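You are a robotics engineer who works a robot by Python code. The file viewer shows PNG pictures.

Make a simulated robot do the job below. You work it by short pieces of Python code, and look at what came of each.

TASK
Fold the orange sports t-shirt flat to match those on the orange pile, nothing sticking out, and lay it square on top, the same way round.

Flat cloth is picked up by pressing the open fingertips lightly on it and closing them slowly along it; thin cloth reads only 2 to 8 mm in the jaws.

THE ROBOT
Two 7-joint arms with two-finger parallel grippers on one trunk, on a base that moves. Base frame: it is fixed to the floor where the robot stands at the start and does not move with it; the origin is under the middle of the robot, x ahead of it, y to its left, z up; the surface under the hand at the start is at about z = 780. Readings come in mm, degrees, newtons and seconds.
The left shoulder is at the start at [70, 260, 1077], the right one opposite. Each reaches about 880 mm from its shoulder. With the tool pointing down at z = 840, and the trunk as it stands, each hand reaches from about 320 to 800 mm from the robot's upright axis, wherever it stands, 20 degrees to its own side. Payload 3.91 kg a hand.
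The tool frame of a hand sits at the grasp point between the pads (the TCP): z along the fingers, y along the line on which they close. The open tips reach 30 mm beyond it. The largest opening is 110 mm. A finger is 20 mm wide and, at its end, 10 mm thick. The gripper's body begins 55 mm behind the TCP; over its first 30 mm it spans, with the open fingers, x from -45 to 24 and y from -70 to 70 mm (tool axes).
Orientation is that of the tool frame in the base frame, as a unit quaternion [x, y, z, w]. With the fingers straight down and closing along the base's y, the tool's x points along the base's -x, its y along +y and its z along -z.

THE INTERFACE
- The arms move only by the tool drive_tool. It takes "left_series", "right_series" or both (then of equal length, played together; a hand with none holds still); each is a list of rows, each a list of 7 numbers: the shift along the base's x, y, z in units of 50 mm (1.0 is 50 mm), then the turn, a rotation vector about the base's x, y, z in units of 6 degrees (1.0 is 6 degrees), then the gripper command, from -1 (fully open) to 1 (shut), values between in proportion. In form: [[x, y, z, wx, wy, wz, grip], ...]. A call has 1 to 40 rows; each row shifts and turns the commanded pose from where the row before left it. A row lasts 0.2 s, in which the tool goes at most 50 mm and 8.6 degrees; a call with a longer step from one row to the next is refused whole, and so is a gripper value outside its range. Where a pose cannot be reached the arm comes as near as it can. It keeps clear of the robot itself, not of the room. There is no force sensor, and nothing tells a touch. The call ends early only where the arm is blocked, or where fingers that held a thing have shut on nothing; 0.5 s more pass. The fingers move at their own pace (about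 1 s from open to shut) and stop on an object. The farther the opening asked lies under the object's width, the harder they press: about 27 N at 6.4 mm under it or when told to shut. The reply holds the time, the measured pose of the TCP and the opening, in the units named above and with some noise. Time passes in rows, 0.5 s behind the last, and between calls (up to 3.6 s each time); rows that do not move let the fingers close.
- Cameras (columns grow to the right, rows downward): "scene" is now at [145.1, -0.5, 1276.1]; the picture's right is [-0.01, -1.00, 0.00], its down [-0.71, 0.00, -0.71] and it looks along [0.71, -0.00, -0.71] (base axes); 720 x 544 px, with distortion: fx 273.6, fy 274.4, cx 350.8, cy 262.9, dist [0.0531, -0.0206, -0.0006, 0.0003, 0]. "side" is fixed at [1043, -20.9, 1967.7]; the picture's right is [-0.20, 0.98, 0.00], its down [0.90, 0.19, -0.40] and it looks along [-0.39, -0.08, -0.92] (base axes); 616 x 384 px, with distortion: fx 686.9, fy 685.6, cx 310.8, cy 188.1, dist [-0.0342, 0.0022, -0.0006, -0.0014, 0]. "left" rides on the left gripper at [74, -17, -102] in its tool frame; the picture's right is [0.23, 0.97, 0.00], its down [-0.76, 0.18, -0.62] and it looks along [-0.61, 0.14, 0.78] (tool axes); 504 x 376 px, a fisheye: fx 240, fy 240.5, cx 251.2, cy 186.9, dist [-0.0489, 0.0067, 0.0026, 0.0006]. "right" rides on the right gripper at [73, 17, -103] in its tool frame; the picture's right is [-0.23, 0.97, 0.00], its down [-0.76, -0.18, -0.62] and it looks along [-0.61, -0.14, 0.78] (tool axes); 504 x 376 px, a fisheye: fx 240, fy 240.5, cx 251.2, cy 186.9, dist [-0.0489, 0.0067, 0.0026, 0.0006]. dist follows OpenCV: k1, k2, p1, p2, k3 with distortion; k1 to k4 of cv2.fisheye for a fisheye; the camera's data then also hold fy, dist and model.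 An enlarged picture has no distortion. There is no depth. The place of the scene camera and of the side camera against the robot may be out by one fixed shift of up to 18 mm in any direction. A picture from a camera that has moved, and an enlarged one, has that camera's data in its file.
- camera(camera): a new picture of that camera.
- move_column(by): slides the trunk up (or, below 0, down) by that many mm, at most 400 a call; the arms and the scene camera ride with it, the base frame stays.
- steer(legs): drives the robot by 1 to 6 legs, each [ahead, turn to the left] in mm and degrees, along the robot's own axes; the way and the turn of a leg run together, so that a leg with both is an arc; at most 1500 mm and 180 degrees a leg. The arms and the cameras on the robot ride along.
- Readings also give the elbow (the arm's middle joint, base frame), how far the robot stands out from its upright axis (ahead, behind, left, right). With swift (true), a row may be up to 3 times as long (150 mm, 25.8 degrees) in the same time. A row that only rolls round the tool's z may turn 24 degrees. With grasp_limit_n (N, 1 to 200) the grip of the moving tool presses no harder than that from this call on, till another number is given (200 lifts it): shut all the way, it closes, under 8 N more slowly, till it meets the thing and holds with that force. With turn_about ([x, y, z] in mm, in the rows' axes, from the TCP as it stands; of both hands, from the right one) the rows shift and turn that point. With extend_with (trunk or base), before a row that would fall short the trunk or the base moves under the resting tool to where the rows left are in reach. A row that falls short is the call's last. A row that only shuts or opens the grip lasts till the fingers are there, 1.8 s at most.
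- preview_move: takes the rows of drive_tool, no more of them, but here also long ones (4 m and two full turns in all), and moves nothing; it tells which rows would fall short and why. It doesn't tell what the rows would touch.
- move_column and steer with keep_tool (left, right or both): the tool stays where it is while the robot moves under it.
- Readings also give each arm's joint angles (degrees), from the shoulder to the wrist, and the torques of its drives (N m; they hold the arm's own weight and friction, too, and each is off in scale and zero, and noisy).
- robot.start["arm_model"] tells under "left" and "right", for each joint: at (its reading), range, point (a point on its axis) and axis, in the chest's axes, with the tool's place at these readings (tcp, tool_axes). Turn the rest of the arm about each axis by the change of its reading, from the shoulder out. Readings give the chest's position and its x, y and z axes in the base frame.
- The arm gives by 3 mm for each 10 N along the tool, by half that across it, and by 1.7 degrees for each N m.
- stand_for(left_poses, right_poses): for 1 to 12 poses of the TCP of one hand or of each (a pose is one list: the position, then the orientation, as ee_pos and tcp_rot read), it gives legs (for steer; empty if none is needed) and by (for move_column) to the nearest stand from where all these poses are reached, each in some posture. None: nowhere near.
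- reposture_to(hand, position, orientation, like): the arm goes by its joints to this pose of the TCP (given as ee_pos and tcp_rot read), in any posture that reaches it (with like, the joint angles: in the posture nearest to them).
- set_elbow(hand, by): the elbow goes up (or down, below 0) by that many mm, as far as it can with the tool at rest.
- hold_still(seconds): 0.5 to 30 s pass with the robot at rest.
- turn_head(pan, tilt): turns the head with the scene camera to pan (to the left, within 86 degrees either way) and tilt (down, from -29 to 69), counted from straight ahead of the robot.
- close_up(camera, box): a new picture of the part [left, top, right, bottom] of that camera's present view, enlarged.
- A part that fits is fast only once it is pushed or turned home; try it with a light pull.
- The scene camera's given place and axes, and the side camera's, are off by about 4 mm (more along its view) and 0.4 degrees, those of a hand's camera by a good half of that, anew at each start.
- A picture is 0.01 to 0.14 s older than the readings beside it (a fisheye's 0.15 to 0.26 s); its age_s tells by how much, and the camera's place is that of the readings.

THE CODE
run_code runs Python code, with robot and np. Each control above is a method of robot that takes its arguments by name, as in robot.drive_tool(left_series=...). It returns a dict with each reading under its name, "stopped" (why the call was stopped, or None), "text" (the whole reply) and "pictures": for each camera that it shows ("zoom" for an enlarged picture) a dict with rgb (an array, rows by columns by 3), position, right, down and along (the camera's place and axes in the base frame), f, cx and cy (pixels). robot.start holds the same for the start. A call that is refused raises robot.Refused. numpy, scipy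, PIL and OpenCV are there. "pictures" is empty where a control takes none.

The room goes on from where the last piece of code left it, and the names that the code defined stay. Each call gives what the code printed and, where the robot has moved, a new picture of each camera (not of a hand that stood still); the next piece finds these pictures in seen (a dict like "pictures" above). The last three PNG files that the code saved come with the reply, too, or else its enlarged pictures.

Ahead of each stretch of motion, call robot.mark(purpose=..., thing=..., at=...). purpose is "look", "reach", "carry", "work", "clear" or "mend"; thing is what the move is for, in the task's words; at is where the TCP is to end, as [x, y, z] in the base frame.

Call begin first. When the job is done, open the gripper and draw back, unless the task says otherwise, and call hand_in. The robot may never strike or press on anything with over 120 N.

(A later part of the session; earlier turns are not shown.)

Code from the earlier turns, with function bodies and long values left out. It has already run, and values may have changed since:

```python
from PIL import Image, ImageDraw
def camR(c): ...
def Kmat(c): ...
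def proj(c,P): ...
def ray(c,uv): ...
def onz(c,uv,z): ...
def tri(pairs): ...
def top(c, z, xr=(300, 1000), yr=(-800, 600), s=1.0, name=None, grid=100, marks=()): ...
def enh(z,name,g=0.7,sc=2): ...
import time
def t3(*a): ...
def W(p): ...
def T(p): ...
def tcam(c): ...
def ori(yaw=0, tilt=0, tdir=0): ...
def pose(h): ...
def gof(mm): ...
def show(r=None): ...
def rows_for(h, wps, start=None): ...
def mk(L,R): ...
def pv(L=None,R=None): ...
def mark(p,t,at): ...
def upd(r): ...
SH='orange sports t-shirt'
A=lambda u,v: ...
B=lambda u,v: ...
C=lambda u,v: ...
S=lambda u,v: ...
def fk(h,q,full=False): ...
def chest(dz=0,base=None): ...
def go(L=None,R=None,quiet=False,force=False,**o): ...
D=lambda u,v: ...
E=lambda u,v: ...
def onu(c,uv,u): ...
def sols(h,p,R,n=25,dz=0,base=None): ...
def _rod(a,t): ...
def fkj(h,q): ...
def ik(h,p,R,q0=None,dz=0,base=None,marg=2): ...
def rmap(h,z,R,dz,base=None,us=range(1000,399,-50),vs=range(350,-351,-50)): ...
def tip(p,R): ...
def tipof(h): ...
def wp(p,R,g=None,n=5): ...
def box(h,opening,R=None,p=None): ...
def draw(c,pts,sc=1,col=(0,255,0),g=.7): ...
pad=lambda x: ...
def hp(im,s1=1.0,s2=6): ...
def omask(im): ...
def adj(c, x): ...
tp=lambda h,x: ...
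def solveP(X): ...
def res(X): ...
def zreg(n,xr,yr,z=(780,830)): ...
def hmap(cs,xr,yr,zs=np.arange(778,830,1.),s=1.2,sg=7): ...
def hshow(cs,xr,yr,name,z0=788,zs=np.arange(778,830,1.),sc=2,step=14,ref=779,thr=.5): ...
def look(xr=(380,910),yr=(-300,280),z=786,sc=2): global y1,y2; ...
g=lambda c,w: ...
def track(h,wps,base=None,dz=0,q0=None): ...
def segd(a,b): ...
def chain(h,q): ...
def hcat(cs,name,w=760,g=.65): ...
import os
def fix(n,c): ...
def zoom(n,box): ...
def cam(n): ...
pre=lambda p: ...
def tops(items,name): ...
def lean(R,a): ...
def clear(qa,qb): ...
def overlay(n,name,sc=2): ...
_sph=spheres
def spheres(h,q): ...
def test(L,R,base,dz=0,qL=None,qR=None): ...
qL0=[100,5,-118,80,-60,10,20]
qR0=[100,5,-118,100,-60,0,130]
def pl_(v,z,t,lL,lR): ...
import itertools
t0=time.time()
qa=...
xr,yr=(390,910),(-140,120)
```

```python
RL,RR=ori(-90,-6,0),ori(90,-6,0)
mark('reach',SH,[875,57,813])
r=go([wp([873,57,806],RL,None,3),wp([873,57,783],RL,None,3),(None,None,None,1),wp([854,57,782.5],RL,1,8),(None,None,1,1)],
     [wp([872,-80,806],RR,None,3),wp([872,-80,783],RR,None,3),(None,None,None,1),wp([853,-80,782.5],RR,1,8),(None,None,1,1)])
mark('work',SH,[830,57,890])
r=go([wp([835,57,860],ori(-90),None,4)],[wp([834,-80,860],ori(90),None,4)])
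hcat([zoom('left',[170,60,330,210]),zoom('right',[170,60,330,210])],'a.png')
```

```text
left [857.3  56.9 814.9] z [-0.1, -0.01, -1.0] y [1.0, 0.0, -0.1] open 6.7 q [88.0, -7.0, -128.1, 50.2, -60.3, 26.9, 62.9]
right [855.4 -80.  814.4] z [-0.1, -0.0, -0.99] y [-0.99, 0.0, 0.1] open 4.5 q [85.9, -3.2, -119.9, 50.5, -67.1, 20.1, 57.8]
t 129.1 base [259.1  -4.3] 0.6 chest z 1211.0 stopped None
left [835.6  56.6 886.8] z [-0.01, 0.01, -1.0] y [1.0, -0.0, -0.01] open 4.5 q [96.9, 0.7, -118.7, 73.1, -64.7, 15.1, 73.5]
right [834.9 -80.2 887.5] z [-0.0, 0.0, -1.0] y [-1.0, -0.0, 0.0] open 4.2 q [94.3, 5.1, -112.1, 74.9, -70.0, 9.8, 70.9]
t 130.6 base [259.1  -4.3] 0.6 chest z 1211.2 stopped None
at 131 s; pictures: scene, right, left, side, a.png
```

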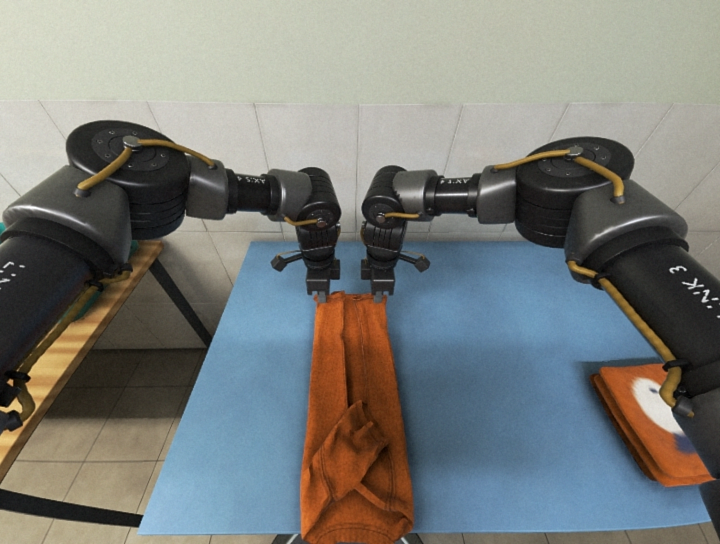

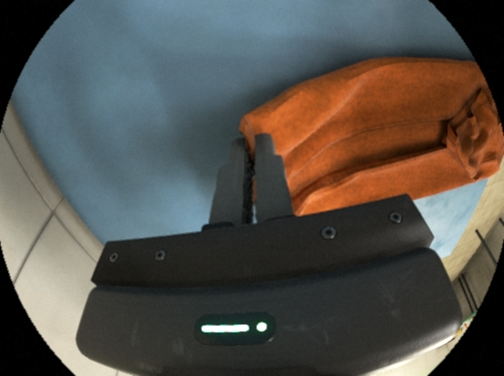

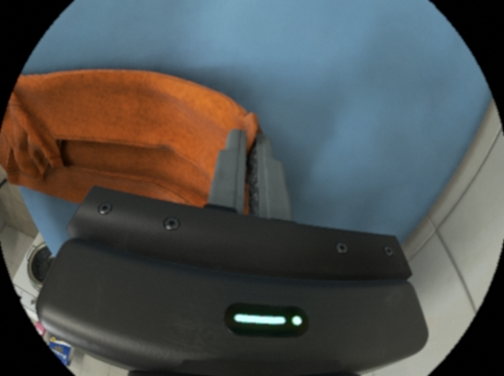

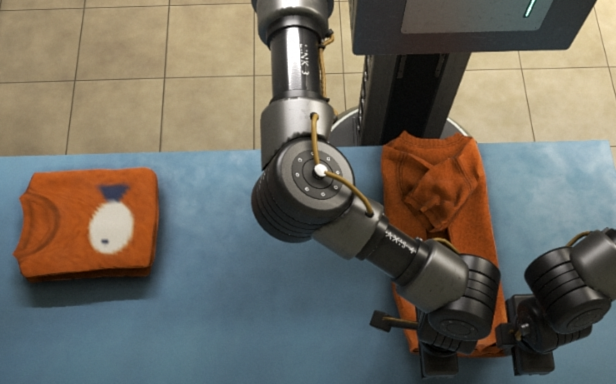

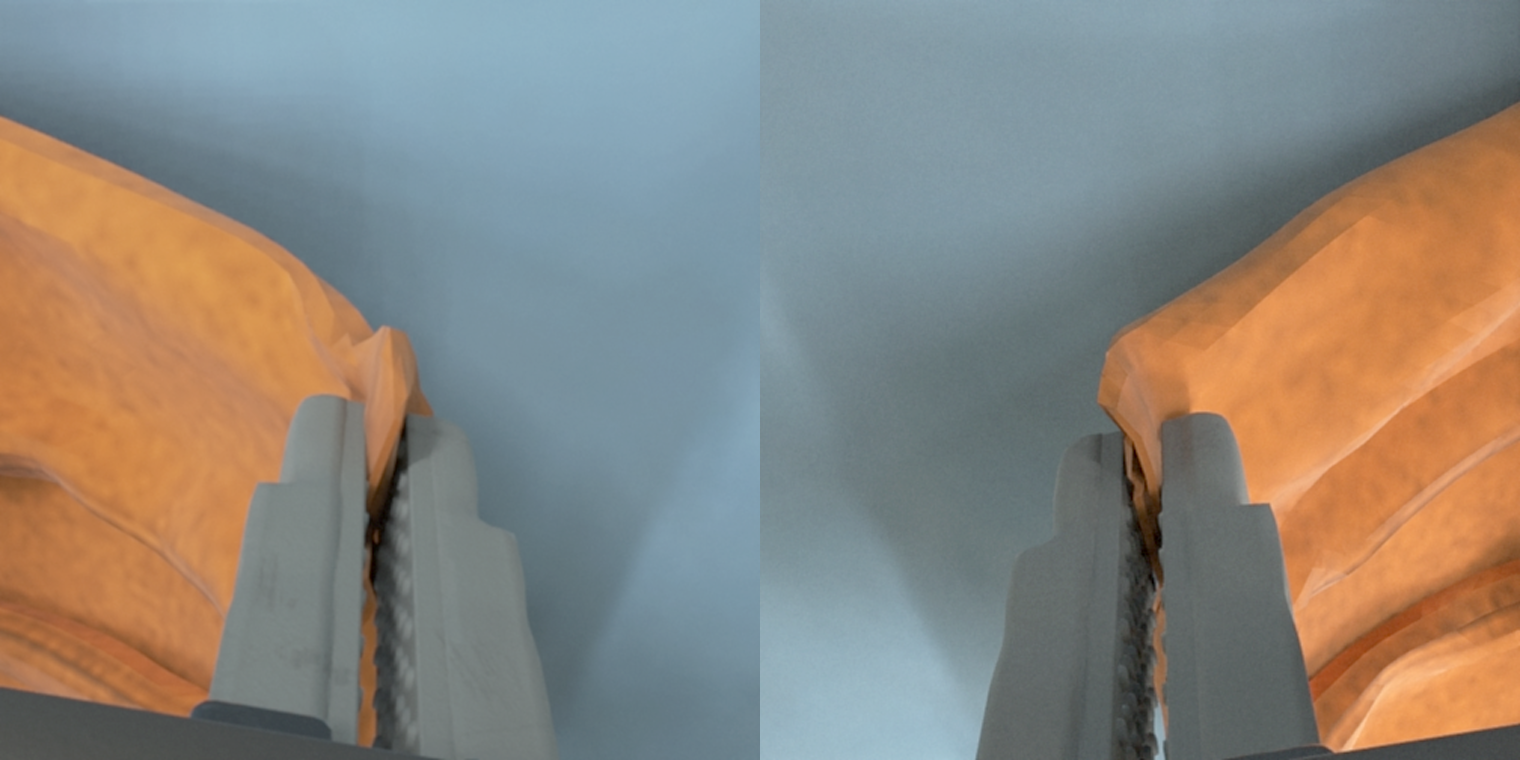

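```python
mark('work',SH,[515,50,955])
r=go([wp([778,54,925],ori(-90,20,0),None,4)],[wp([778,-83,925],ori(90,20,0),None,4)])
upd(robot.steer(legs=[[-255,0]]))
```

```text
left [764.8  54.2 955.2] z [0.35, 0.0, -0.94] y [0.94, 0.0, 0.35] open 4.5 q [106.0, 5.5, -112.4, 111.1, -69.9, -12.0, 104.0]
right [765.8 -81.9 953.4] z [0.35, 0.0, -0.94] y [-0.94, -0.0, -0.35] open 4.2 q [105.8, 9.0, -112.9, 113.7, -69.8, -13.4, 103.5]
t 133.0 base [259.1  -4.3] 0.6 chest z 1210.0 stopped None
left [510.6  52.8 955.3] z [0.35, 0.0, -0.94] y [0.94, 0.0, 0.35] open 4.5 q [105.9, 5.5, -112.4, 111.1, -69.9, -12.1, 104.1]
right [511.7 -83.3 954. ] z [0.35, 0.0, -0.94] y [-0.94, -0.0, -0.35] open 4.2 q [105.8, 9.0, -112.9, 113.7, -69.8, -13.4, 103.5]
t 135.5 base [ 2.3 -8.1] 0.4 chest z 1210.1 stopped None
at 136 s; pictures: scene, right, left, side
```

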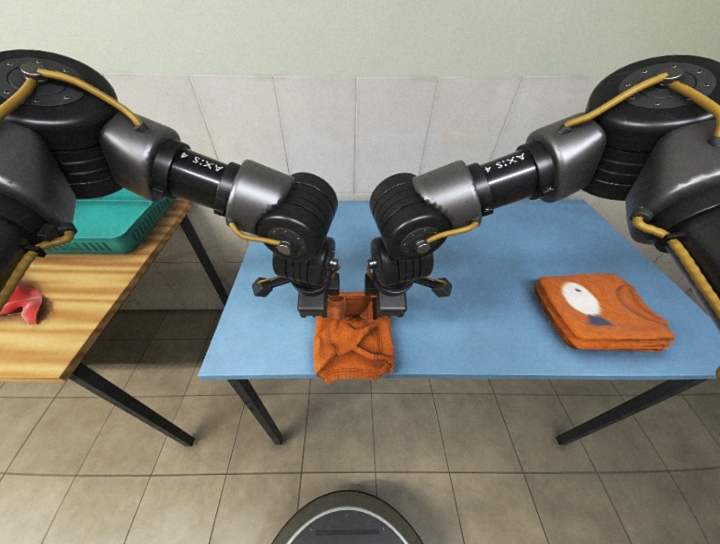

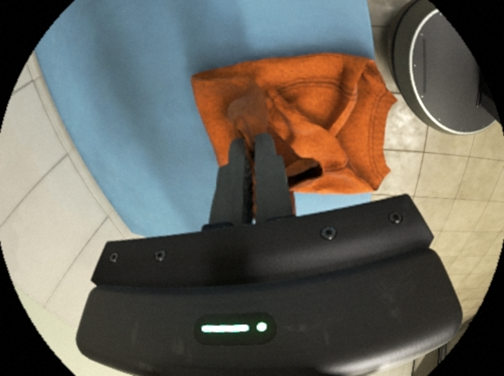

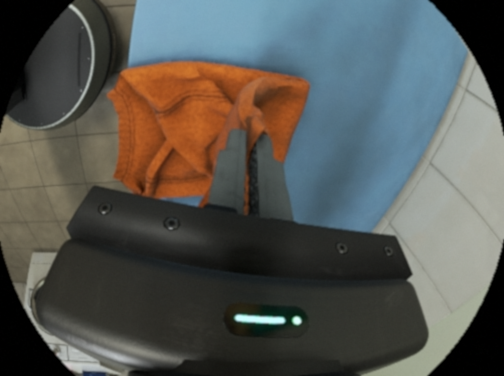

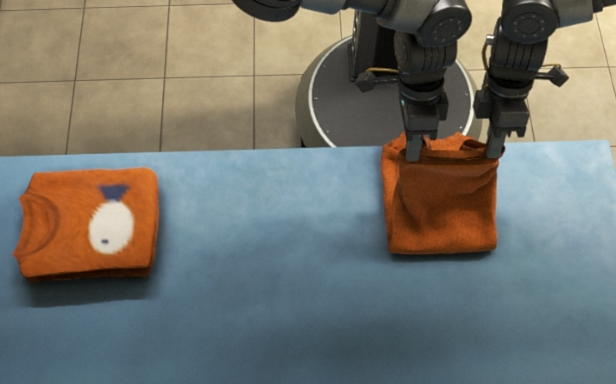

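```python
hcat([zoom('scene',[295,280,415,390]),zoom('side',[365,115,525,270])],'a.png')
cr,cl=cam('right'),cam('left')
tops([(cr,0,(-1200,500),(-800,800),.45),(cl,0,(-1200,500),(-800,800),.45)],'b.png')
```

```text
at 136 s; pictures: a.png, t.png, b.png
```

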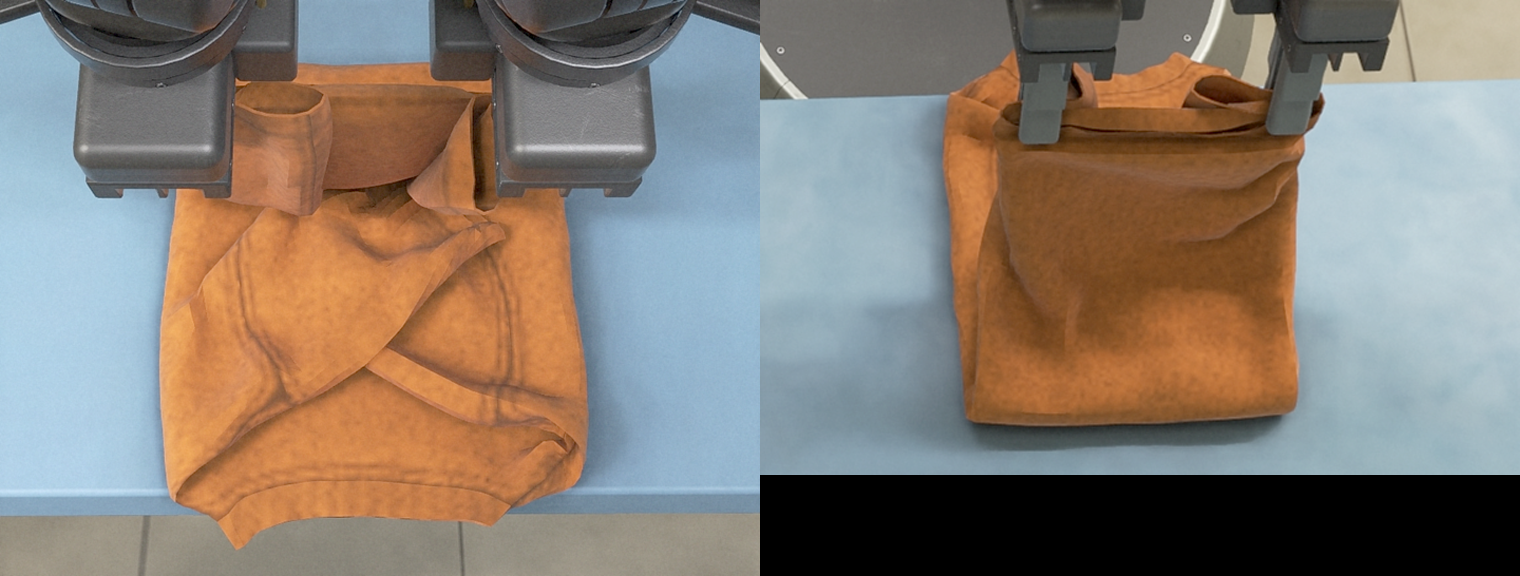

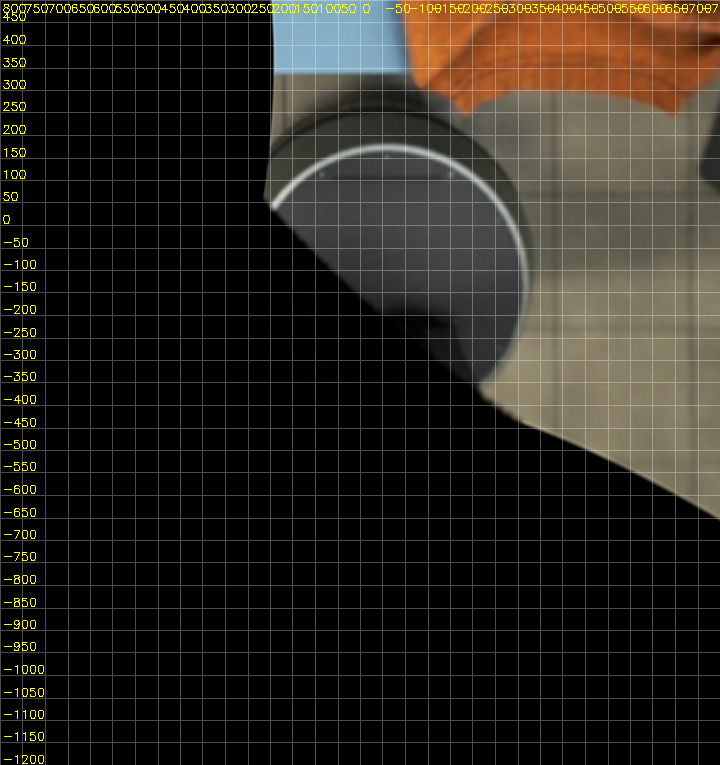

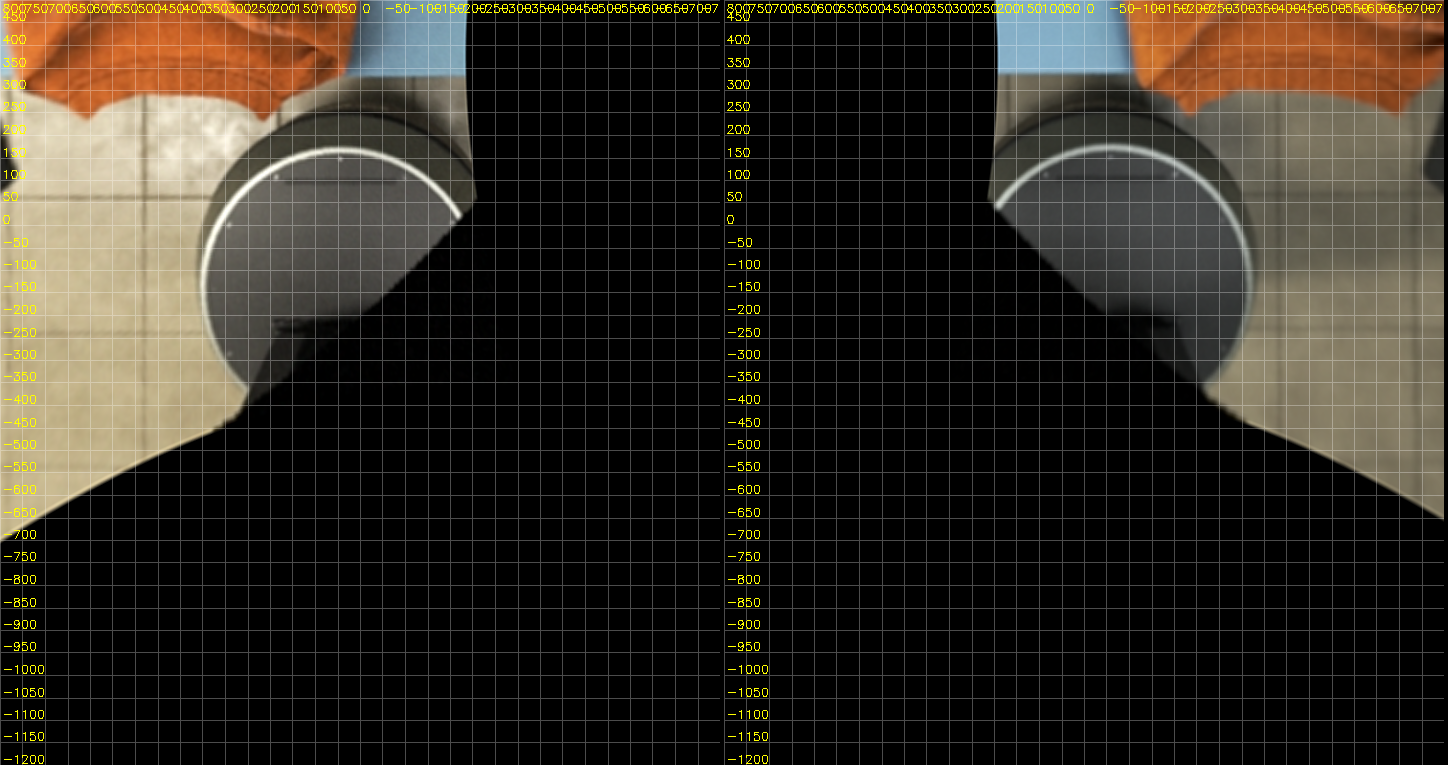

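```python
mark('work',SH,[445,47,835])
upd(robot.steer(legs=[[-170,0]],keep_tool='both'))
r=go([wp([485,54,872],ori(-90,32,0),None,3),wp([468,53,835],ori(-90,42,0),None,3),wp([462,47,810],ori(-90,45,0),None,3)],
     [wp([485,-83,872],ori(90,32,0),None,3),wp([468,-84,835],ori(90,42,0),None,3),wp([462,-91,810],ori(90,45,0),None,3)])
xr,yr=(380,700),(-170,130)
tops([(zreg('side',xr,yr),800,xr,yr,2.5),(zreg('scene',xr,yr),800,xr,yr,2.5)],'a.png')
hcat([zoom('left',[100,30,400,230]),zoom('right',[100,30,400,230])],'b.png')
```

```text
left [512.8  51.8 954.9] z [0.35, -0.0, -0.94] y [0.94, -0.0, 0.35] open 4.5 q [101.5, 0.2, -117.4, 66.7, -61.4, 2.5, 68.9]
right [513.3 -84.  953.7] z [0.35, 0.0, -0.94] y [-0.94, 0.0, -0.35] open 4.2 q [101.6, 3.6, -116.9, 69.6, -61.2, 1.0, 68.6]
t 139.8 base [-166.8   -7.7] 0.3 chest z 1209.3 stopped None
left [442.5  46.3 829.5] z [0.71, -0.0, -0.71] y [0.71, -0.0, 0.71] open 4.2 q [86.8, 1.3, -125.3, 90.0, -52.9, -48.3, 87.6]
right [442.5 -92.2 829.3] z [0.71, 0.0, -0.71] y [-0.71, 0.0, -0.71] open 4.2 q [87.2, 6.5, -126.1, 94.0, -50.2, -50.2, 85.3]
t 143.0 base [-166.7   -7.7] 0.3 chest z 1216.2 stopped None
at 146 s; pictures: scene, right, left, side, t.png, a.png, b.png
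```

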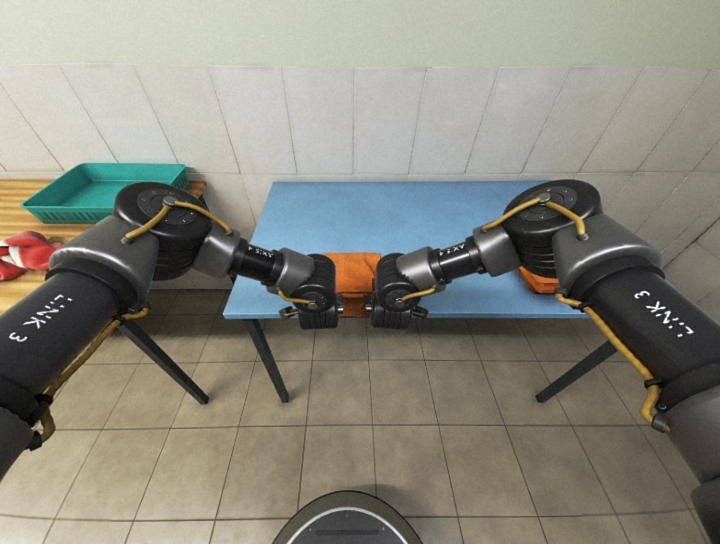

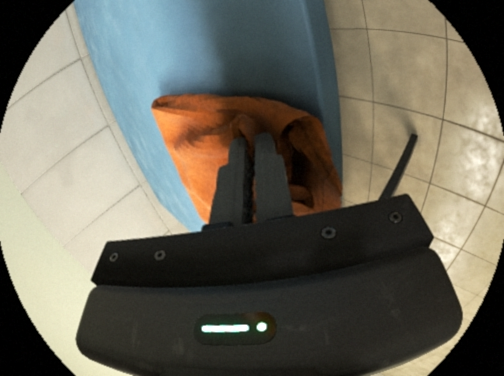

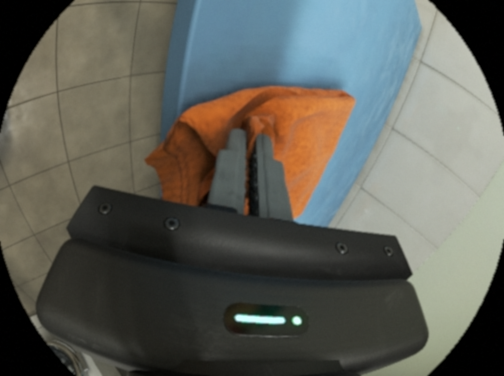

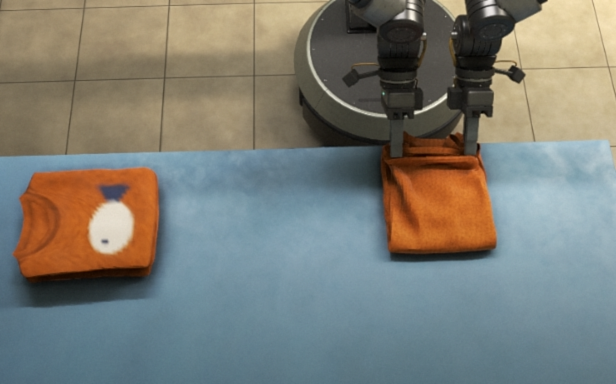

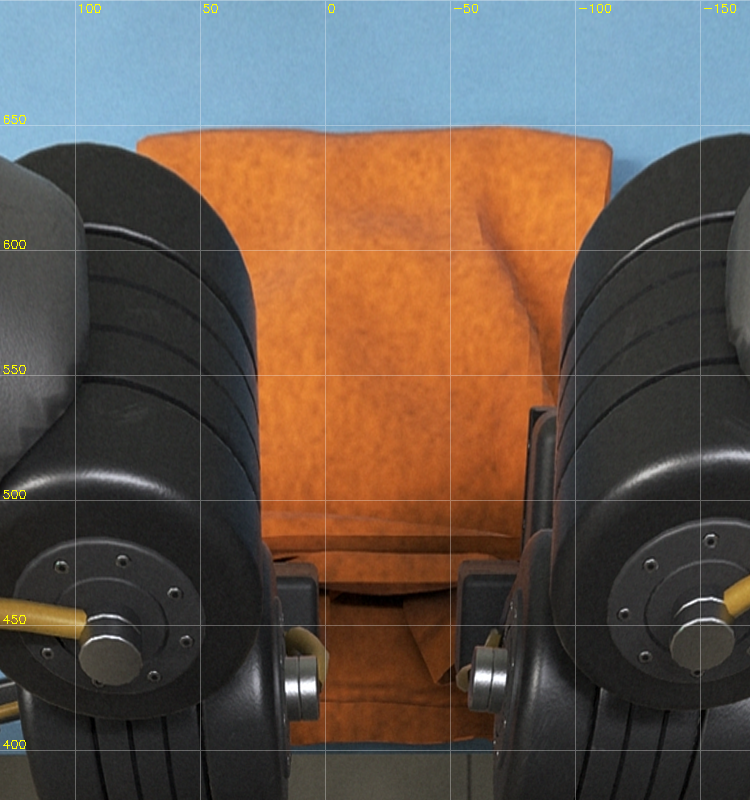

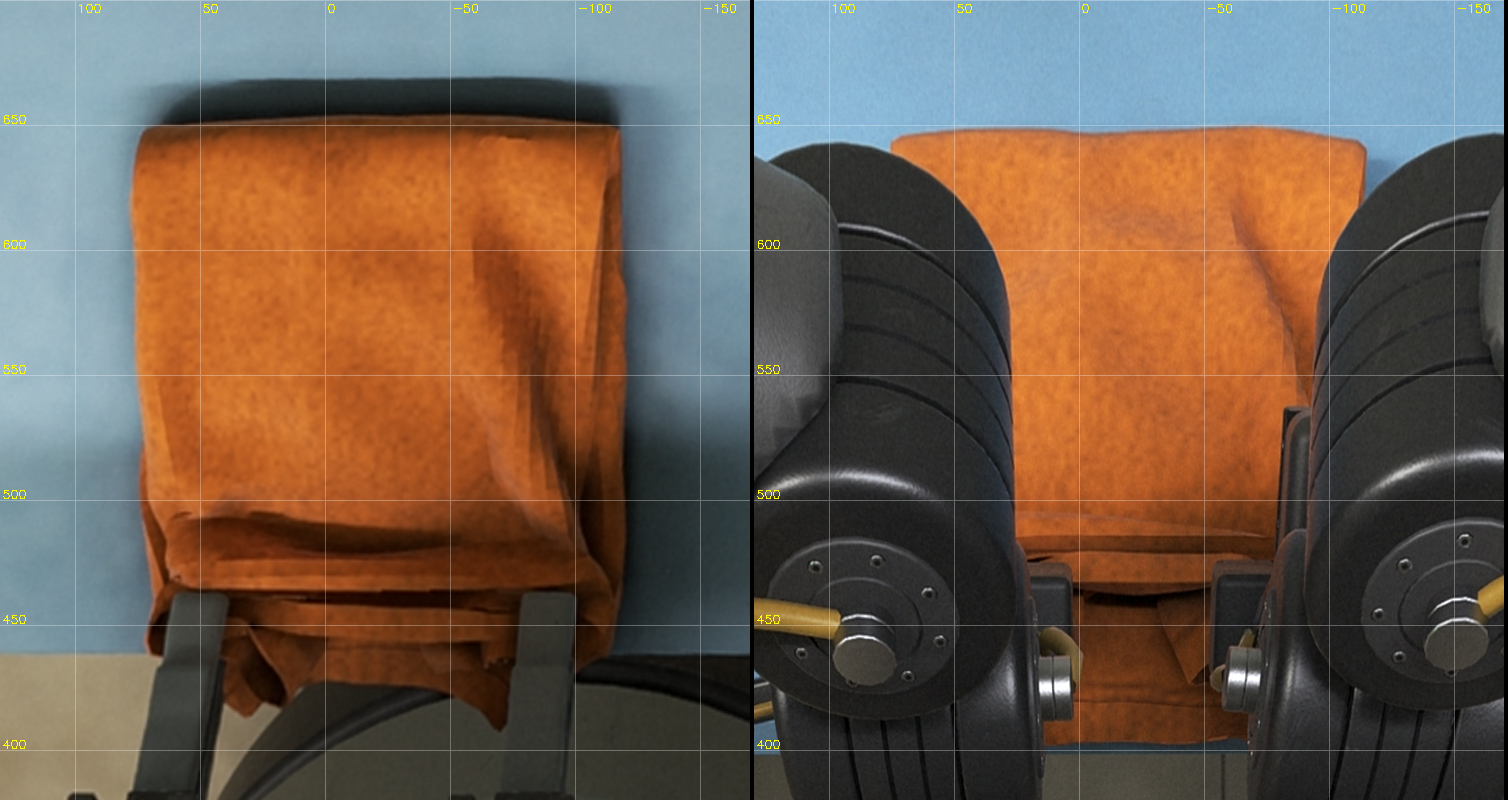

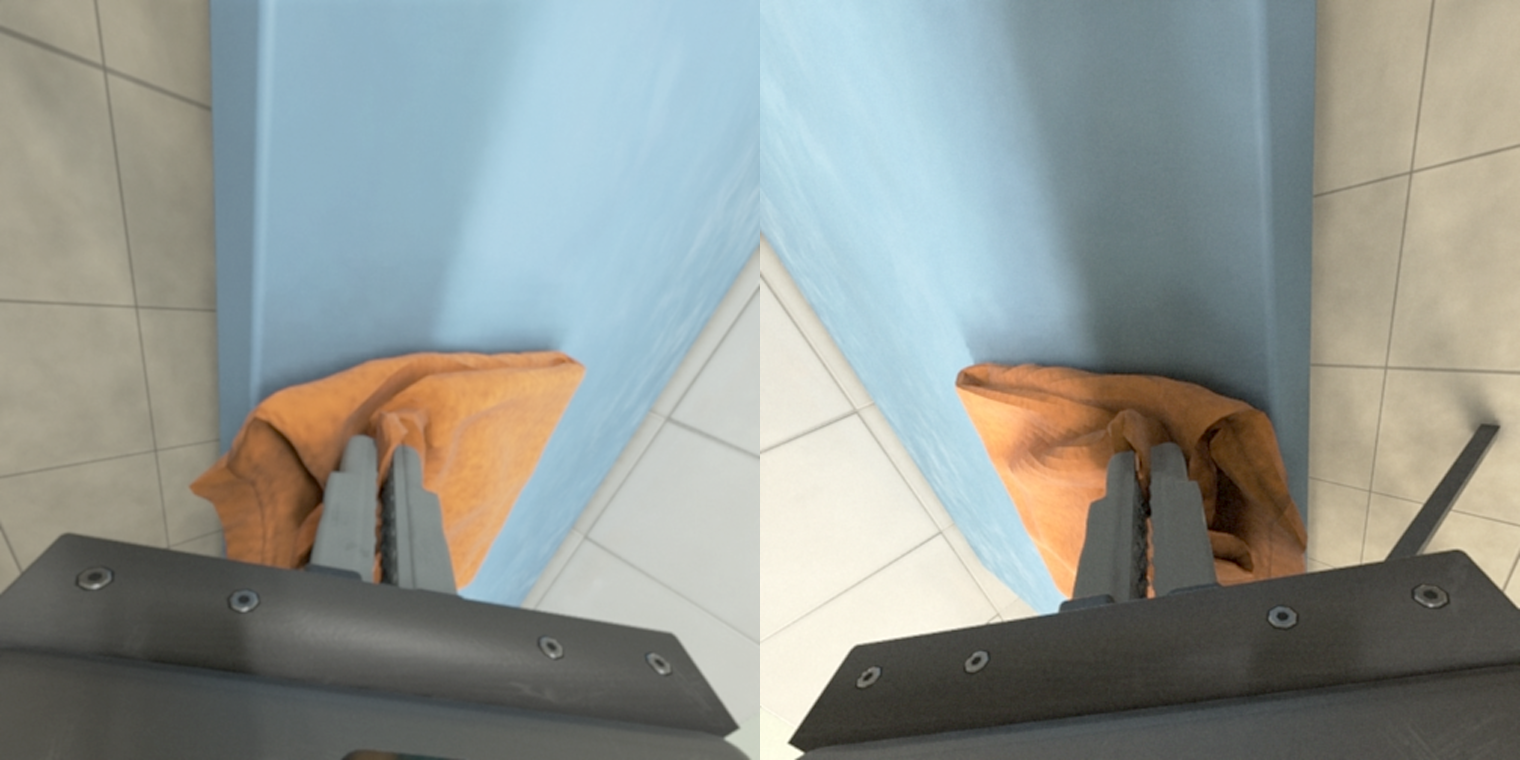

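```python
mark('clear',SH,[430,60,900])
r=go([wp([453,47,810],ori(-90,45,0),None,2),wp([450,47,812],ori(-90,45,0),gof(26),3),wp([415,47,822],ori(-90,45,0),None,4),wp([420,70,880],ori(-90,25,0),None,3)],
     [wp([453,-91,810],ori(90,45,0),None,2),wp([450,-91,812],ori(90,45,0),gof(26),3),wp([415,-91,822],ori(90,45,0),None,4),wp([420,-114,880],ori(90,25,0),None,3)])
def tops(items,name):
    ims=[]
    for c,z,xr,yr,sc in items:
        top(c,z,xr,yr,sc,'t.png',50);ims.append(np.array(Image.open('t.png')));os.remove('t.png')
    H=max(i.shape[0] for i in ims);Image.fromarray(np.hstack([np.pad(i,((0,H-i.shape[0]),(0,4),(0,0))) for i in ims])).save(name)
xr,yr=(380,680),(-140,100)
cs=[zreg('side',xr,yr),zreg('scene',xr,yr),zreg('left',xr,yr),zreg('right',xr,yr)]
hshow(cs,xr,yr,'a.png',805,zs=np.arange(780,850,1.),sc=3.6,step=9)
hcat(cs[:2],'b.png');hcat([zoom('left',[120,10,380,220]),zoom('right',[120,10,380,220])],'c.png')
```

```text
left [407.6  70.4 907.7] z [0.42, 0.0, -0.91] y [0.91, 0.0, 0.42] open 25.8 q [95.8, 8.9, -112.6, 98.3, -67.1, -22.2, 88.7]
right [ 407.3 -113.8  907.9] z [0.42, 0.0, -0.91] y [-0.91, -0.0, -0.42] open 25.8 q [96.0, 13.8, -113.0, 101.8, -66.3, -23.5, 86.9]
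t 148.5 base [-166.8   -7.6] 0.3 chest z 1217.7 stopped None
at 149 s; pictures: scene, right, left, side, a.png, b.png, c.png
```

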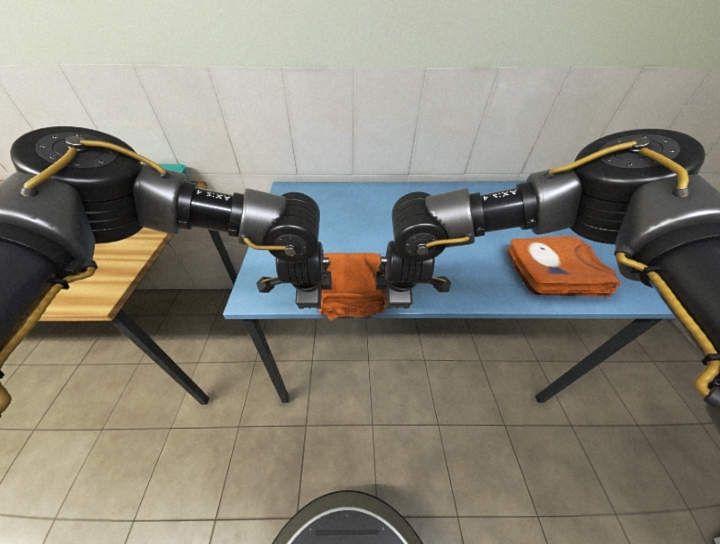

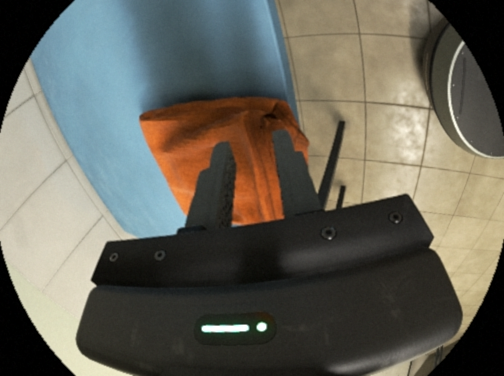

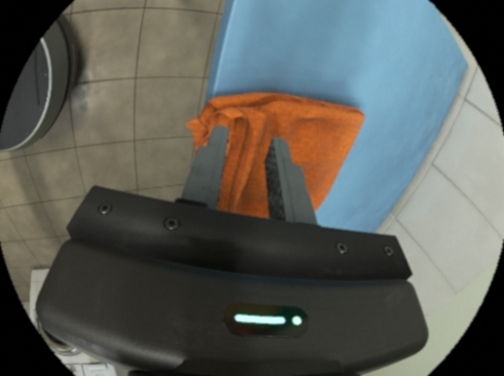

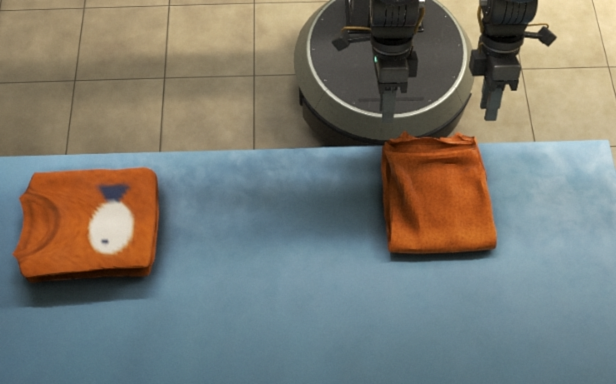

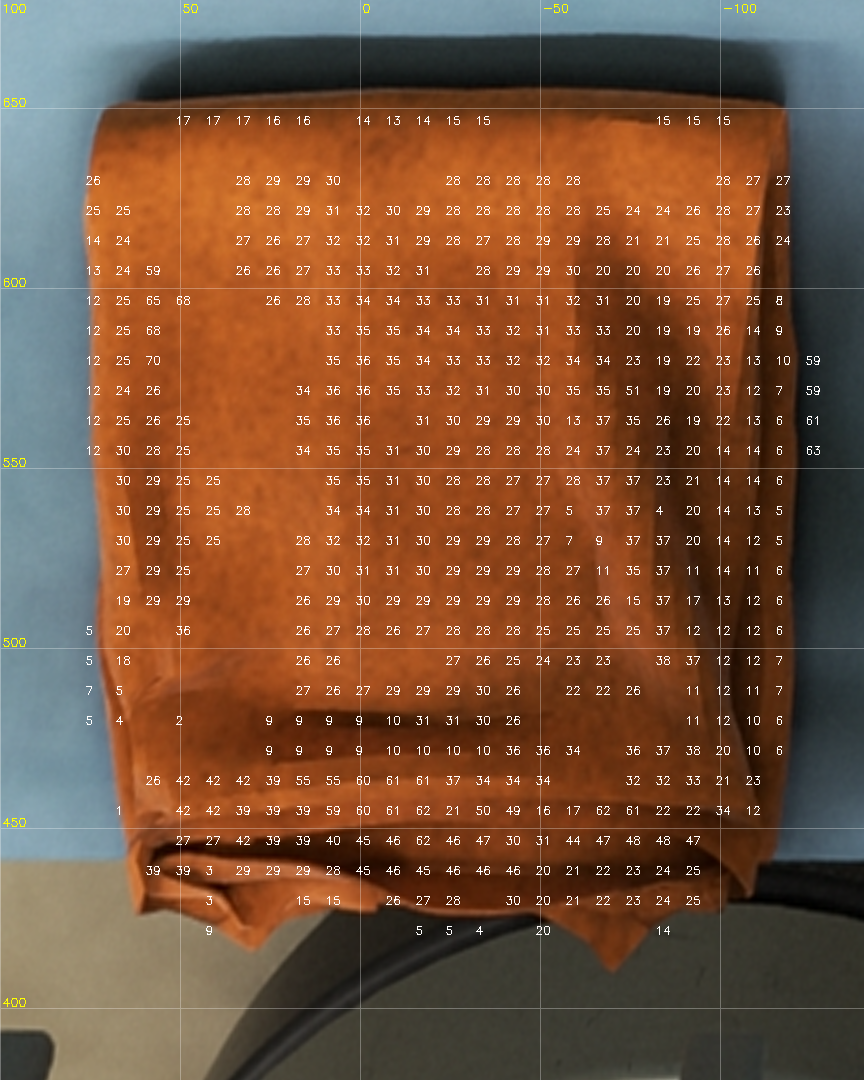

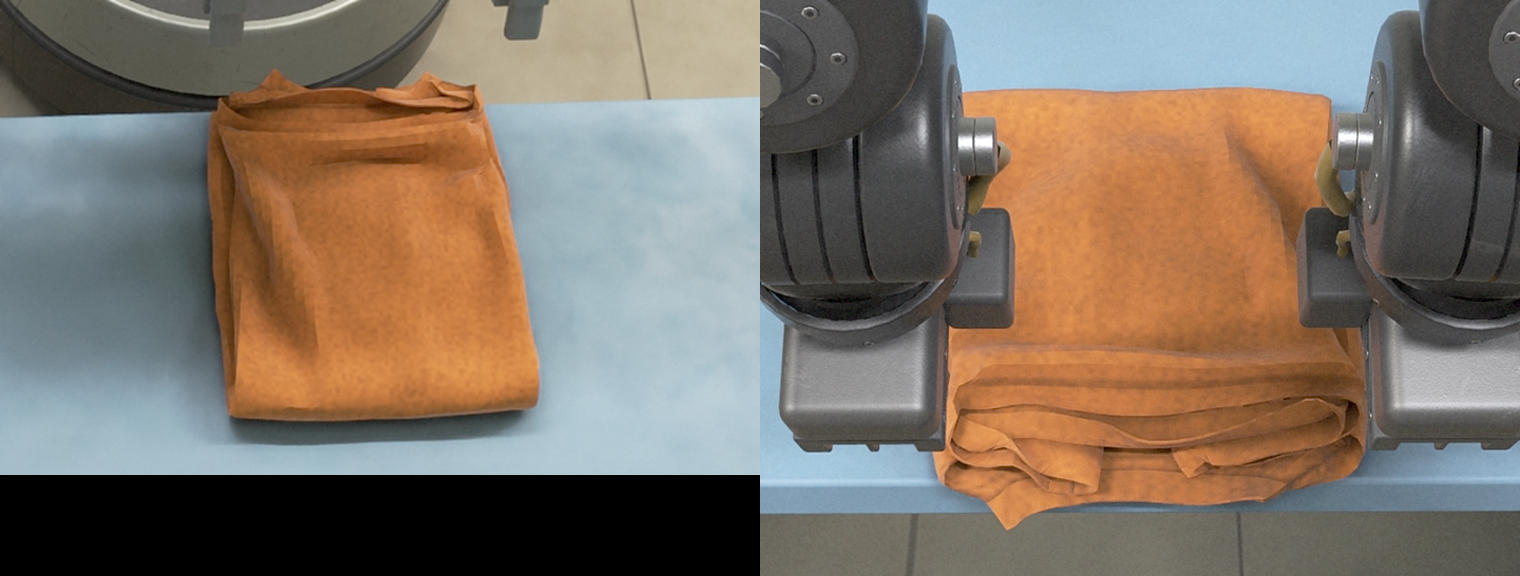

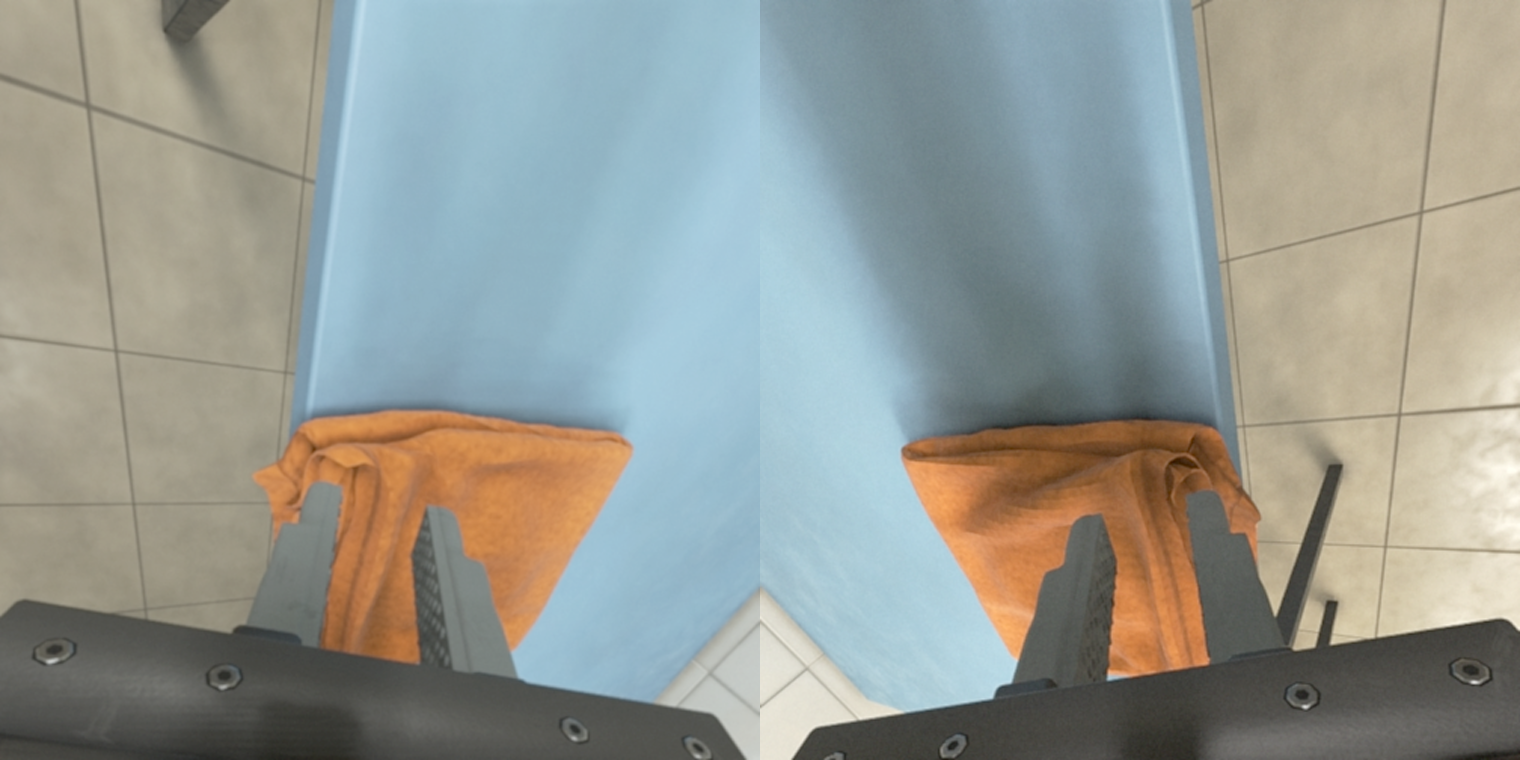

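```python
mark('work',SH,[455,45,820])
RL,RR=ori(-90,15,0),ori(90,15,0)
r=go([wp([505,46,840],RL,gof(2),4),wp([502,46,791],RL,None,4),(None,None,None,1),wp([462,46,791],RL,None,6),(None,None,None,1)],
     [wp([505,-90,840],RR,gof(2),4),wp([502,-90,791],RR,None,4),(None,None,None,1),wp([462,-90,791],RR,None,6),(None,None,None,1)])
xr,yr=(330,680),(-150,110)
tops([(zreg('side',xr,yr),795,xr,yr,2.5),(zreg('scene',xr,yr),795,xr,yr,2.5)],'a.png')
```

```text
left [454.5  46.7 820.7] z [0.26, 0.0, -0.97] y [0.97, -0.0, 0.26] open 0.0 q [86.3, 0.8, -116.0, 68.2, -59.1, -8.1, 69.1]
right [454.8 -89.6 820.7] z [0.26, -0.0, -0.97] y [-0.97, -0.0, -0.26] open 0.0 q [87.0, 5.4, -116.6, 72.4, -58.2, -9.0, 68.9]
t 152.2 base [-166.7   -7.7] 0.3 chest z 1215.8 stopped None
at 153 s; pictures: scene, right, left, side, a.png
```

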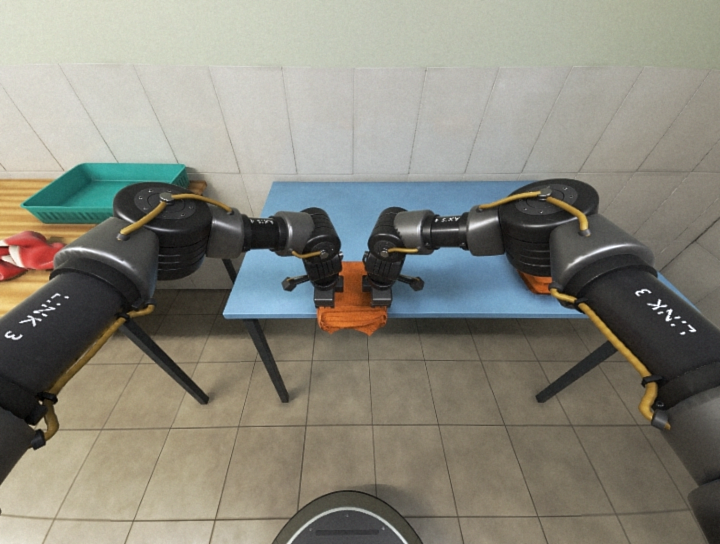

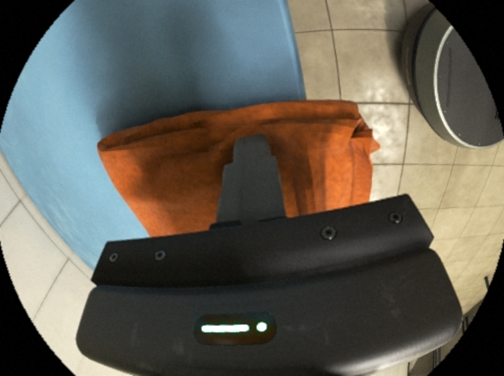

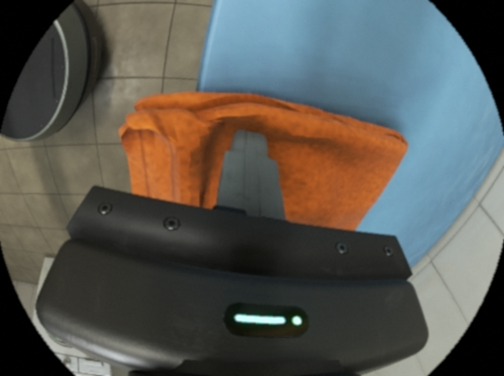

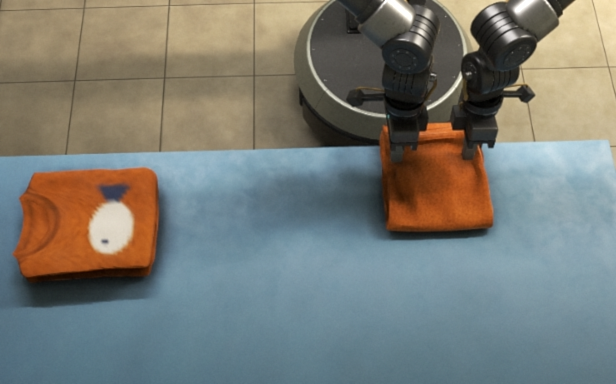

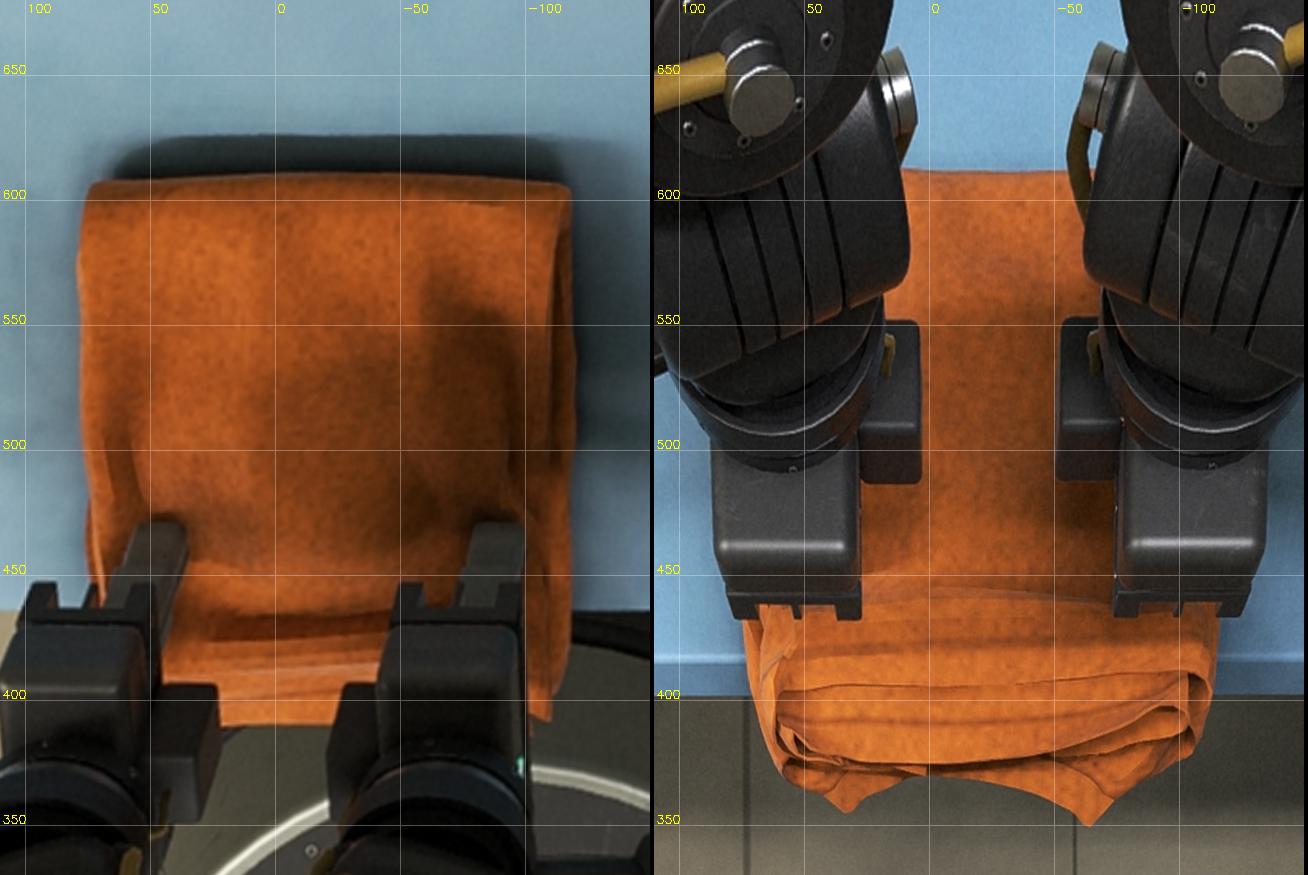

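```python
RL,RR=lean(ori(-90,55,0),2),lean(ori(90,55,0),8)
mark('reach',SH,[405,47,810])
r=go([wp([462,46,850],ori(-90,15,0),None,3),wp([370,47,865],lean(ori(-90,40,0),1),gof(50),4),wp([335,47,835],RL,gof(96),3),wp([345,47,800],RL,None,2)],
     [wp([462,-90,850],ori(90,15,0),None,3),wp([370,-90,865],lean(ori(90,40,0),5),gof(50),4),wp([335,-90,835],RR,gof(96),3),wp([345,-90,800],RR,None,2)])
cl,cr=zoom('left',[120,10,400,220]),zoom('right',[100,10,380,220])
hcat([cl,cr],'b.png')
xr,yr=(330,680),(-150,110)
tops([(zreg('side',xr,yr),780,xr,yr,2.5),(zreg('scene',xr,yr),780,xr,yr,2.5)],'a.png')
```

```text
Traceback (most recent call last):
  File "code64", line 4, in <module>
    r=go([wp([462,46,850],ori(-90,15,0),None,3),wp([370,47,865],lean(ori(-90,40,0),1),gof(50),4),wp([335,47,835],RL,gof(96),3),wp([345,47,800],RL,None,2)],
  File "code10", line 30, in go
    if 'fall short' in t and 'would fall short' in t: raise RuntimeError('NOT MOVED: '+t)
                                                      ^^^^^^^^^^^^^^^^^^^^^^^^^^^^^^^^^^^
RuntimeError: NOT MOVED: left hand would fall short: row 10 (row 10: joint 2, 3, 5 at its end (1 is at the shoulder); short by 10.0 mm and 3.0 degrees; another posture of the arm reaches the last pose; with extend_with the robot looks for a place from which the rows are in reach)
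right hand would fall short: row 9, 10 (row 9: the arm would meet the other arm; short by 17.0 mm and 5.0 degrees; another posture of the arm reaches the last pose; with extend_with the robot looks for a place from which the rows are in reach)
at 154 s; pictures: scene, side
```

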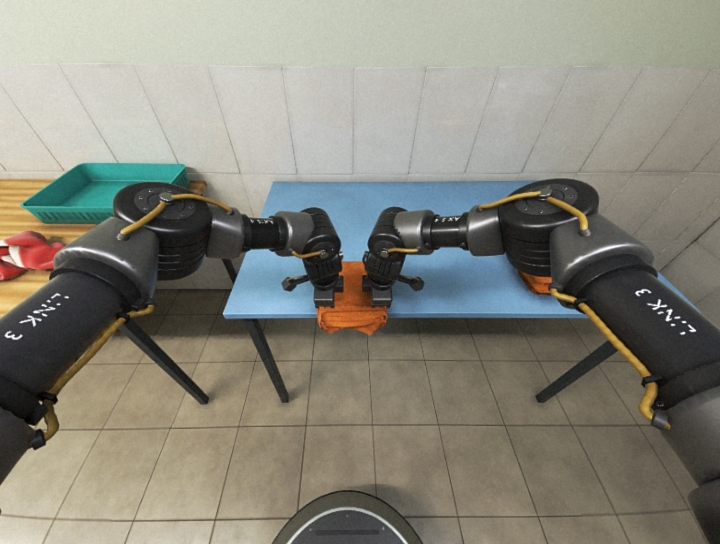

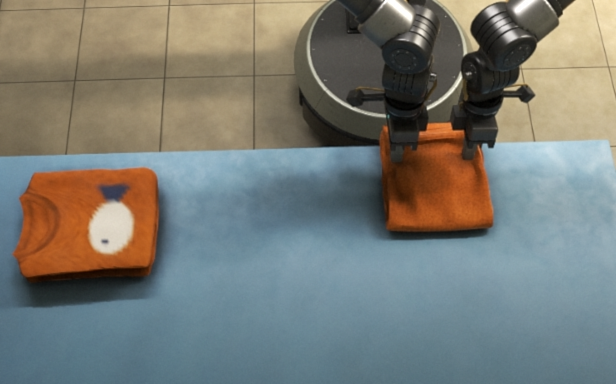

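```python
RL,RR=lean(ori(-90,53,0),2),lean(ori(90,53,0),8)
L=[wp([462,46,850],ori(-90,15,0),None,3),wp([385,47,880],lean(ori(-90,32,0),1),gof(80),4),wp([380,47,845],lean(ori(-90,40,0),2),gof(104),2),wp([382,47,800],lean(ori(-90,46,0),2),None,3)]
R=[wp([462,-90,850],ori(90,15,0),None,3),wp([385,-90,880],lean(ori(90,32,0),5),gof(80),4),wp([380,-90,845],lean(ori(90,40,0),8),gof(104),2),wp([382,-90,800],lean(ori(90,46,0),8),None,3)]
pv(L+[wp([426,47,796],RL,None,4)],R+[wp([426,-90,796],RR,None,4)])
r=go(L,R)
cl,cr=zoom('left',[70,10,420,220]),zoom('right',[80,10,430,220])
hcat([cl,cr],'b.png')
xr,yr=(330,680),(-150,110)
tops([(zreg('side',xr,yr),780,xr,yr,2.5),(zreg('scene',xr,yr),780,xr,yr,2.5)],'a.png')
tops([(cl,780,(380,480),(60,200),5),(cr,780,(380,480),(-240,-100),5)],'c.png')
```

```text
every row is in reach
left [360.4  47.9 820.1] z [0.72, -0.04, -0.7] y [0.7, 0.0, 0.72] open 104.4 q [83.5, -0.6, -125.1, 103.7, -69.5, -59.1, 109.3]
right [360.3 -94.5 820.3] z [0.71, 0.13, -0.69] y [-0.7, -0.0, -0.72] open 104.4 q [82.4, 13.3, -124.2, 110.7, -47.4, -64.8, 83.4]
t 156.9 base [-166.7   -7.7] 0.3 chest z 1216.7 stopped None
at 157 s; pictures: scene, right, left, side, b.png, a.png, c.png
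```

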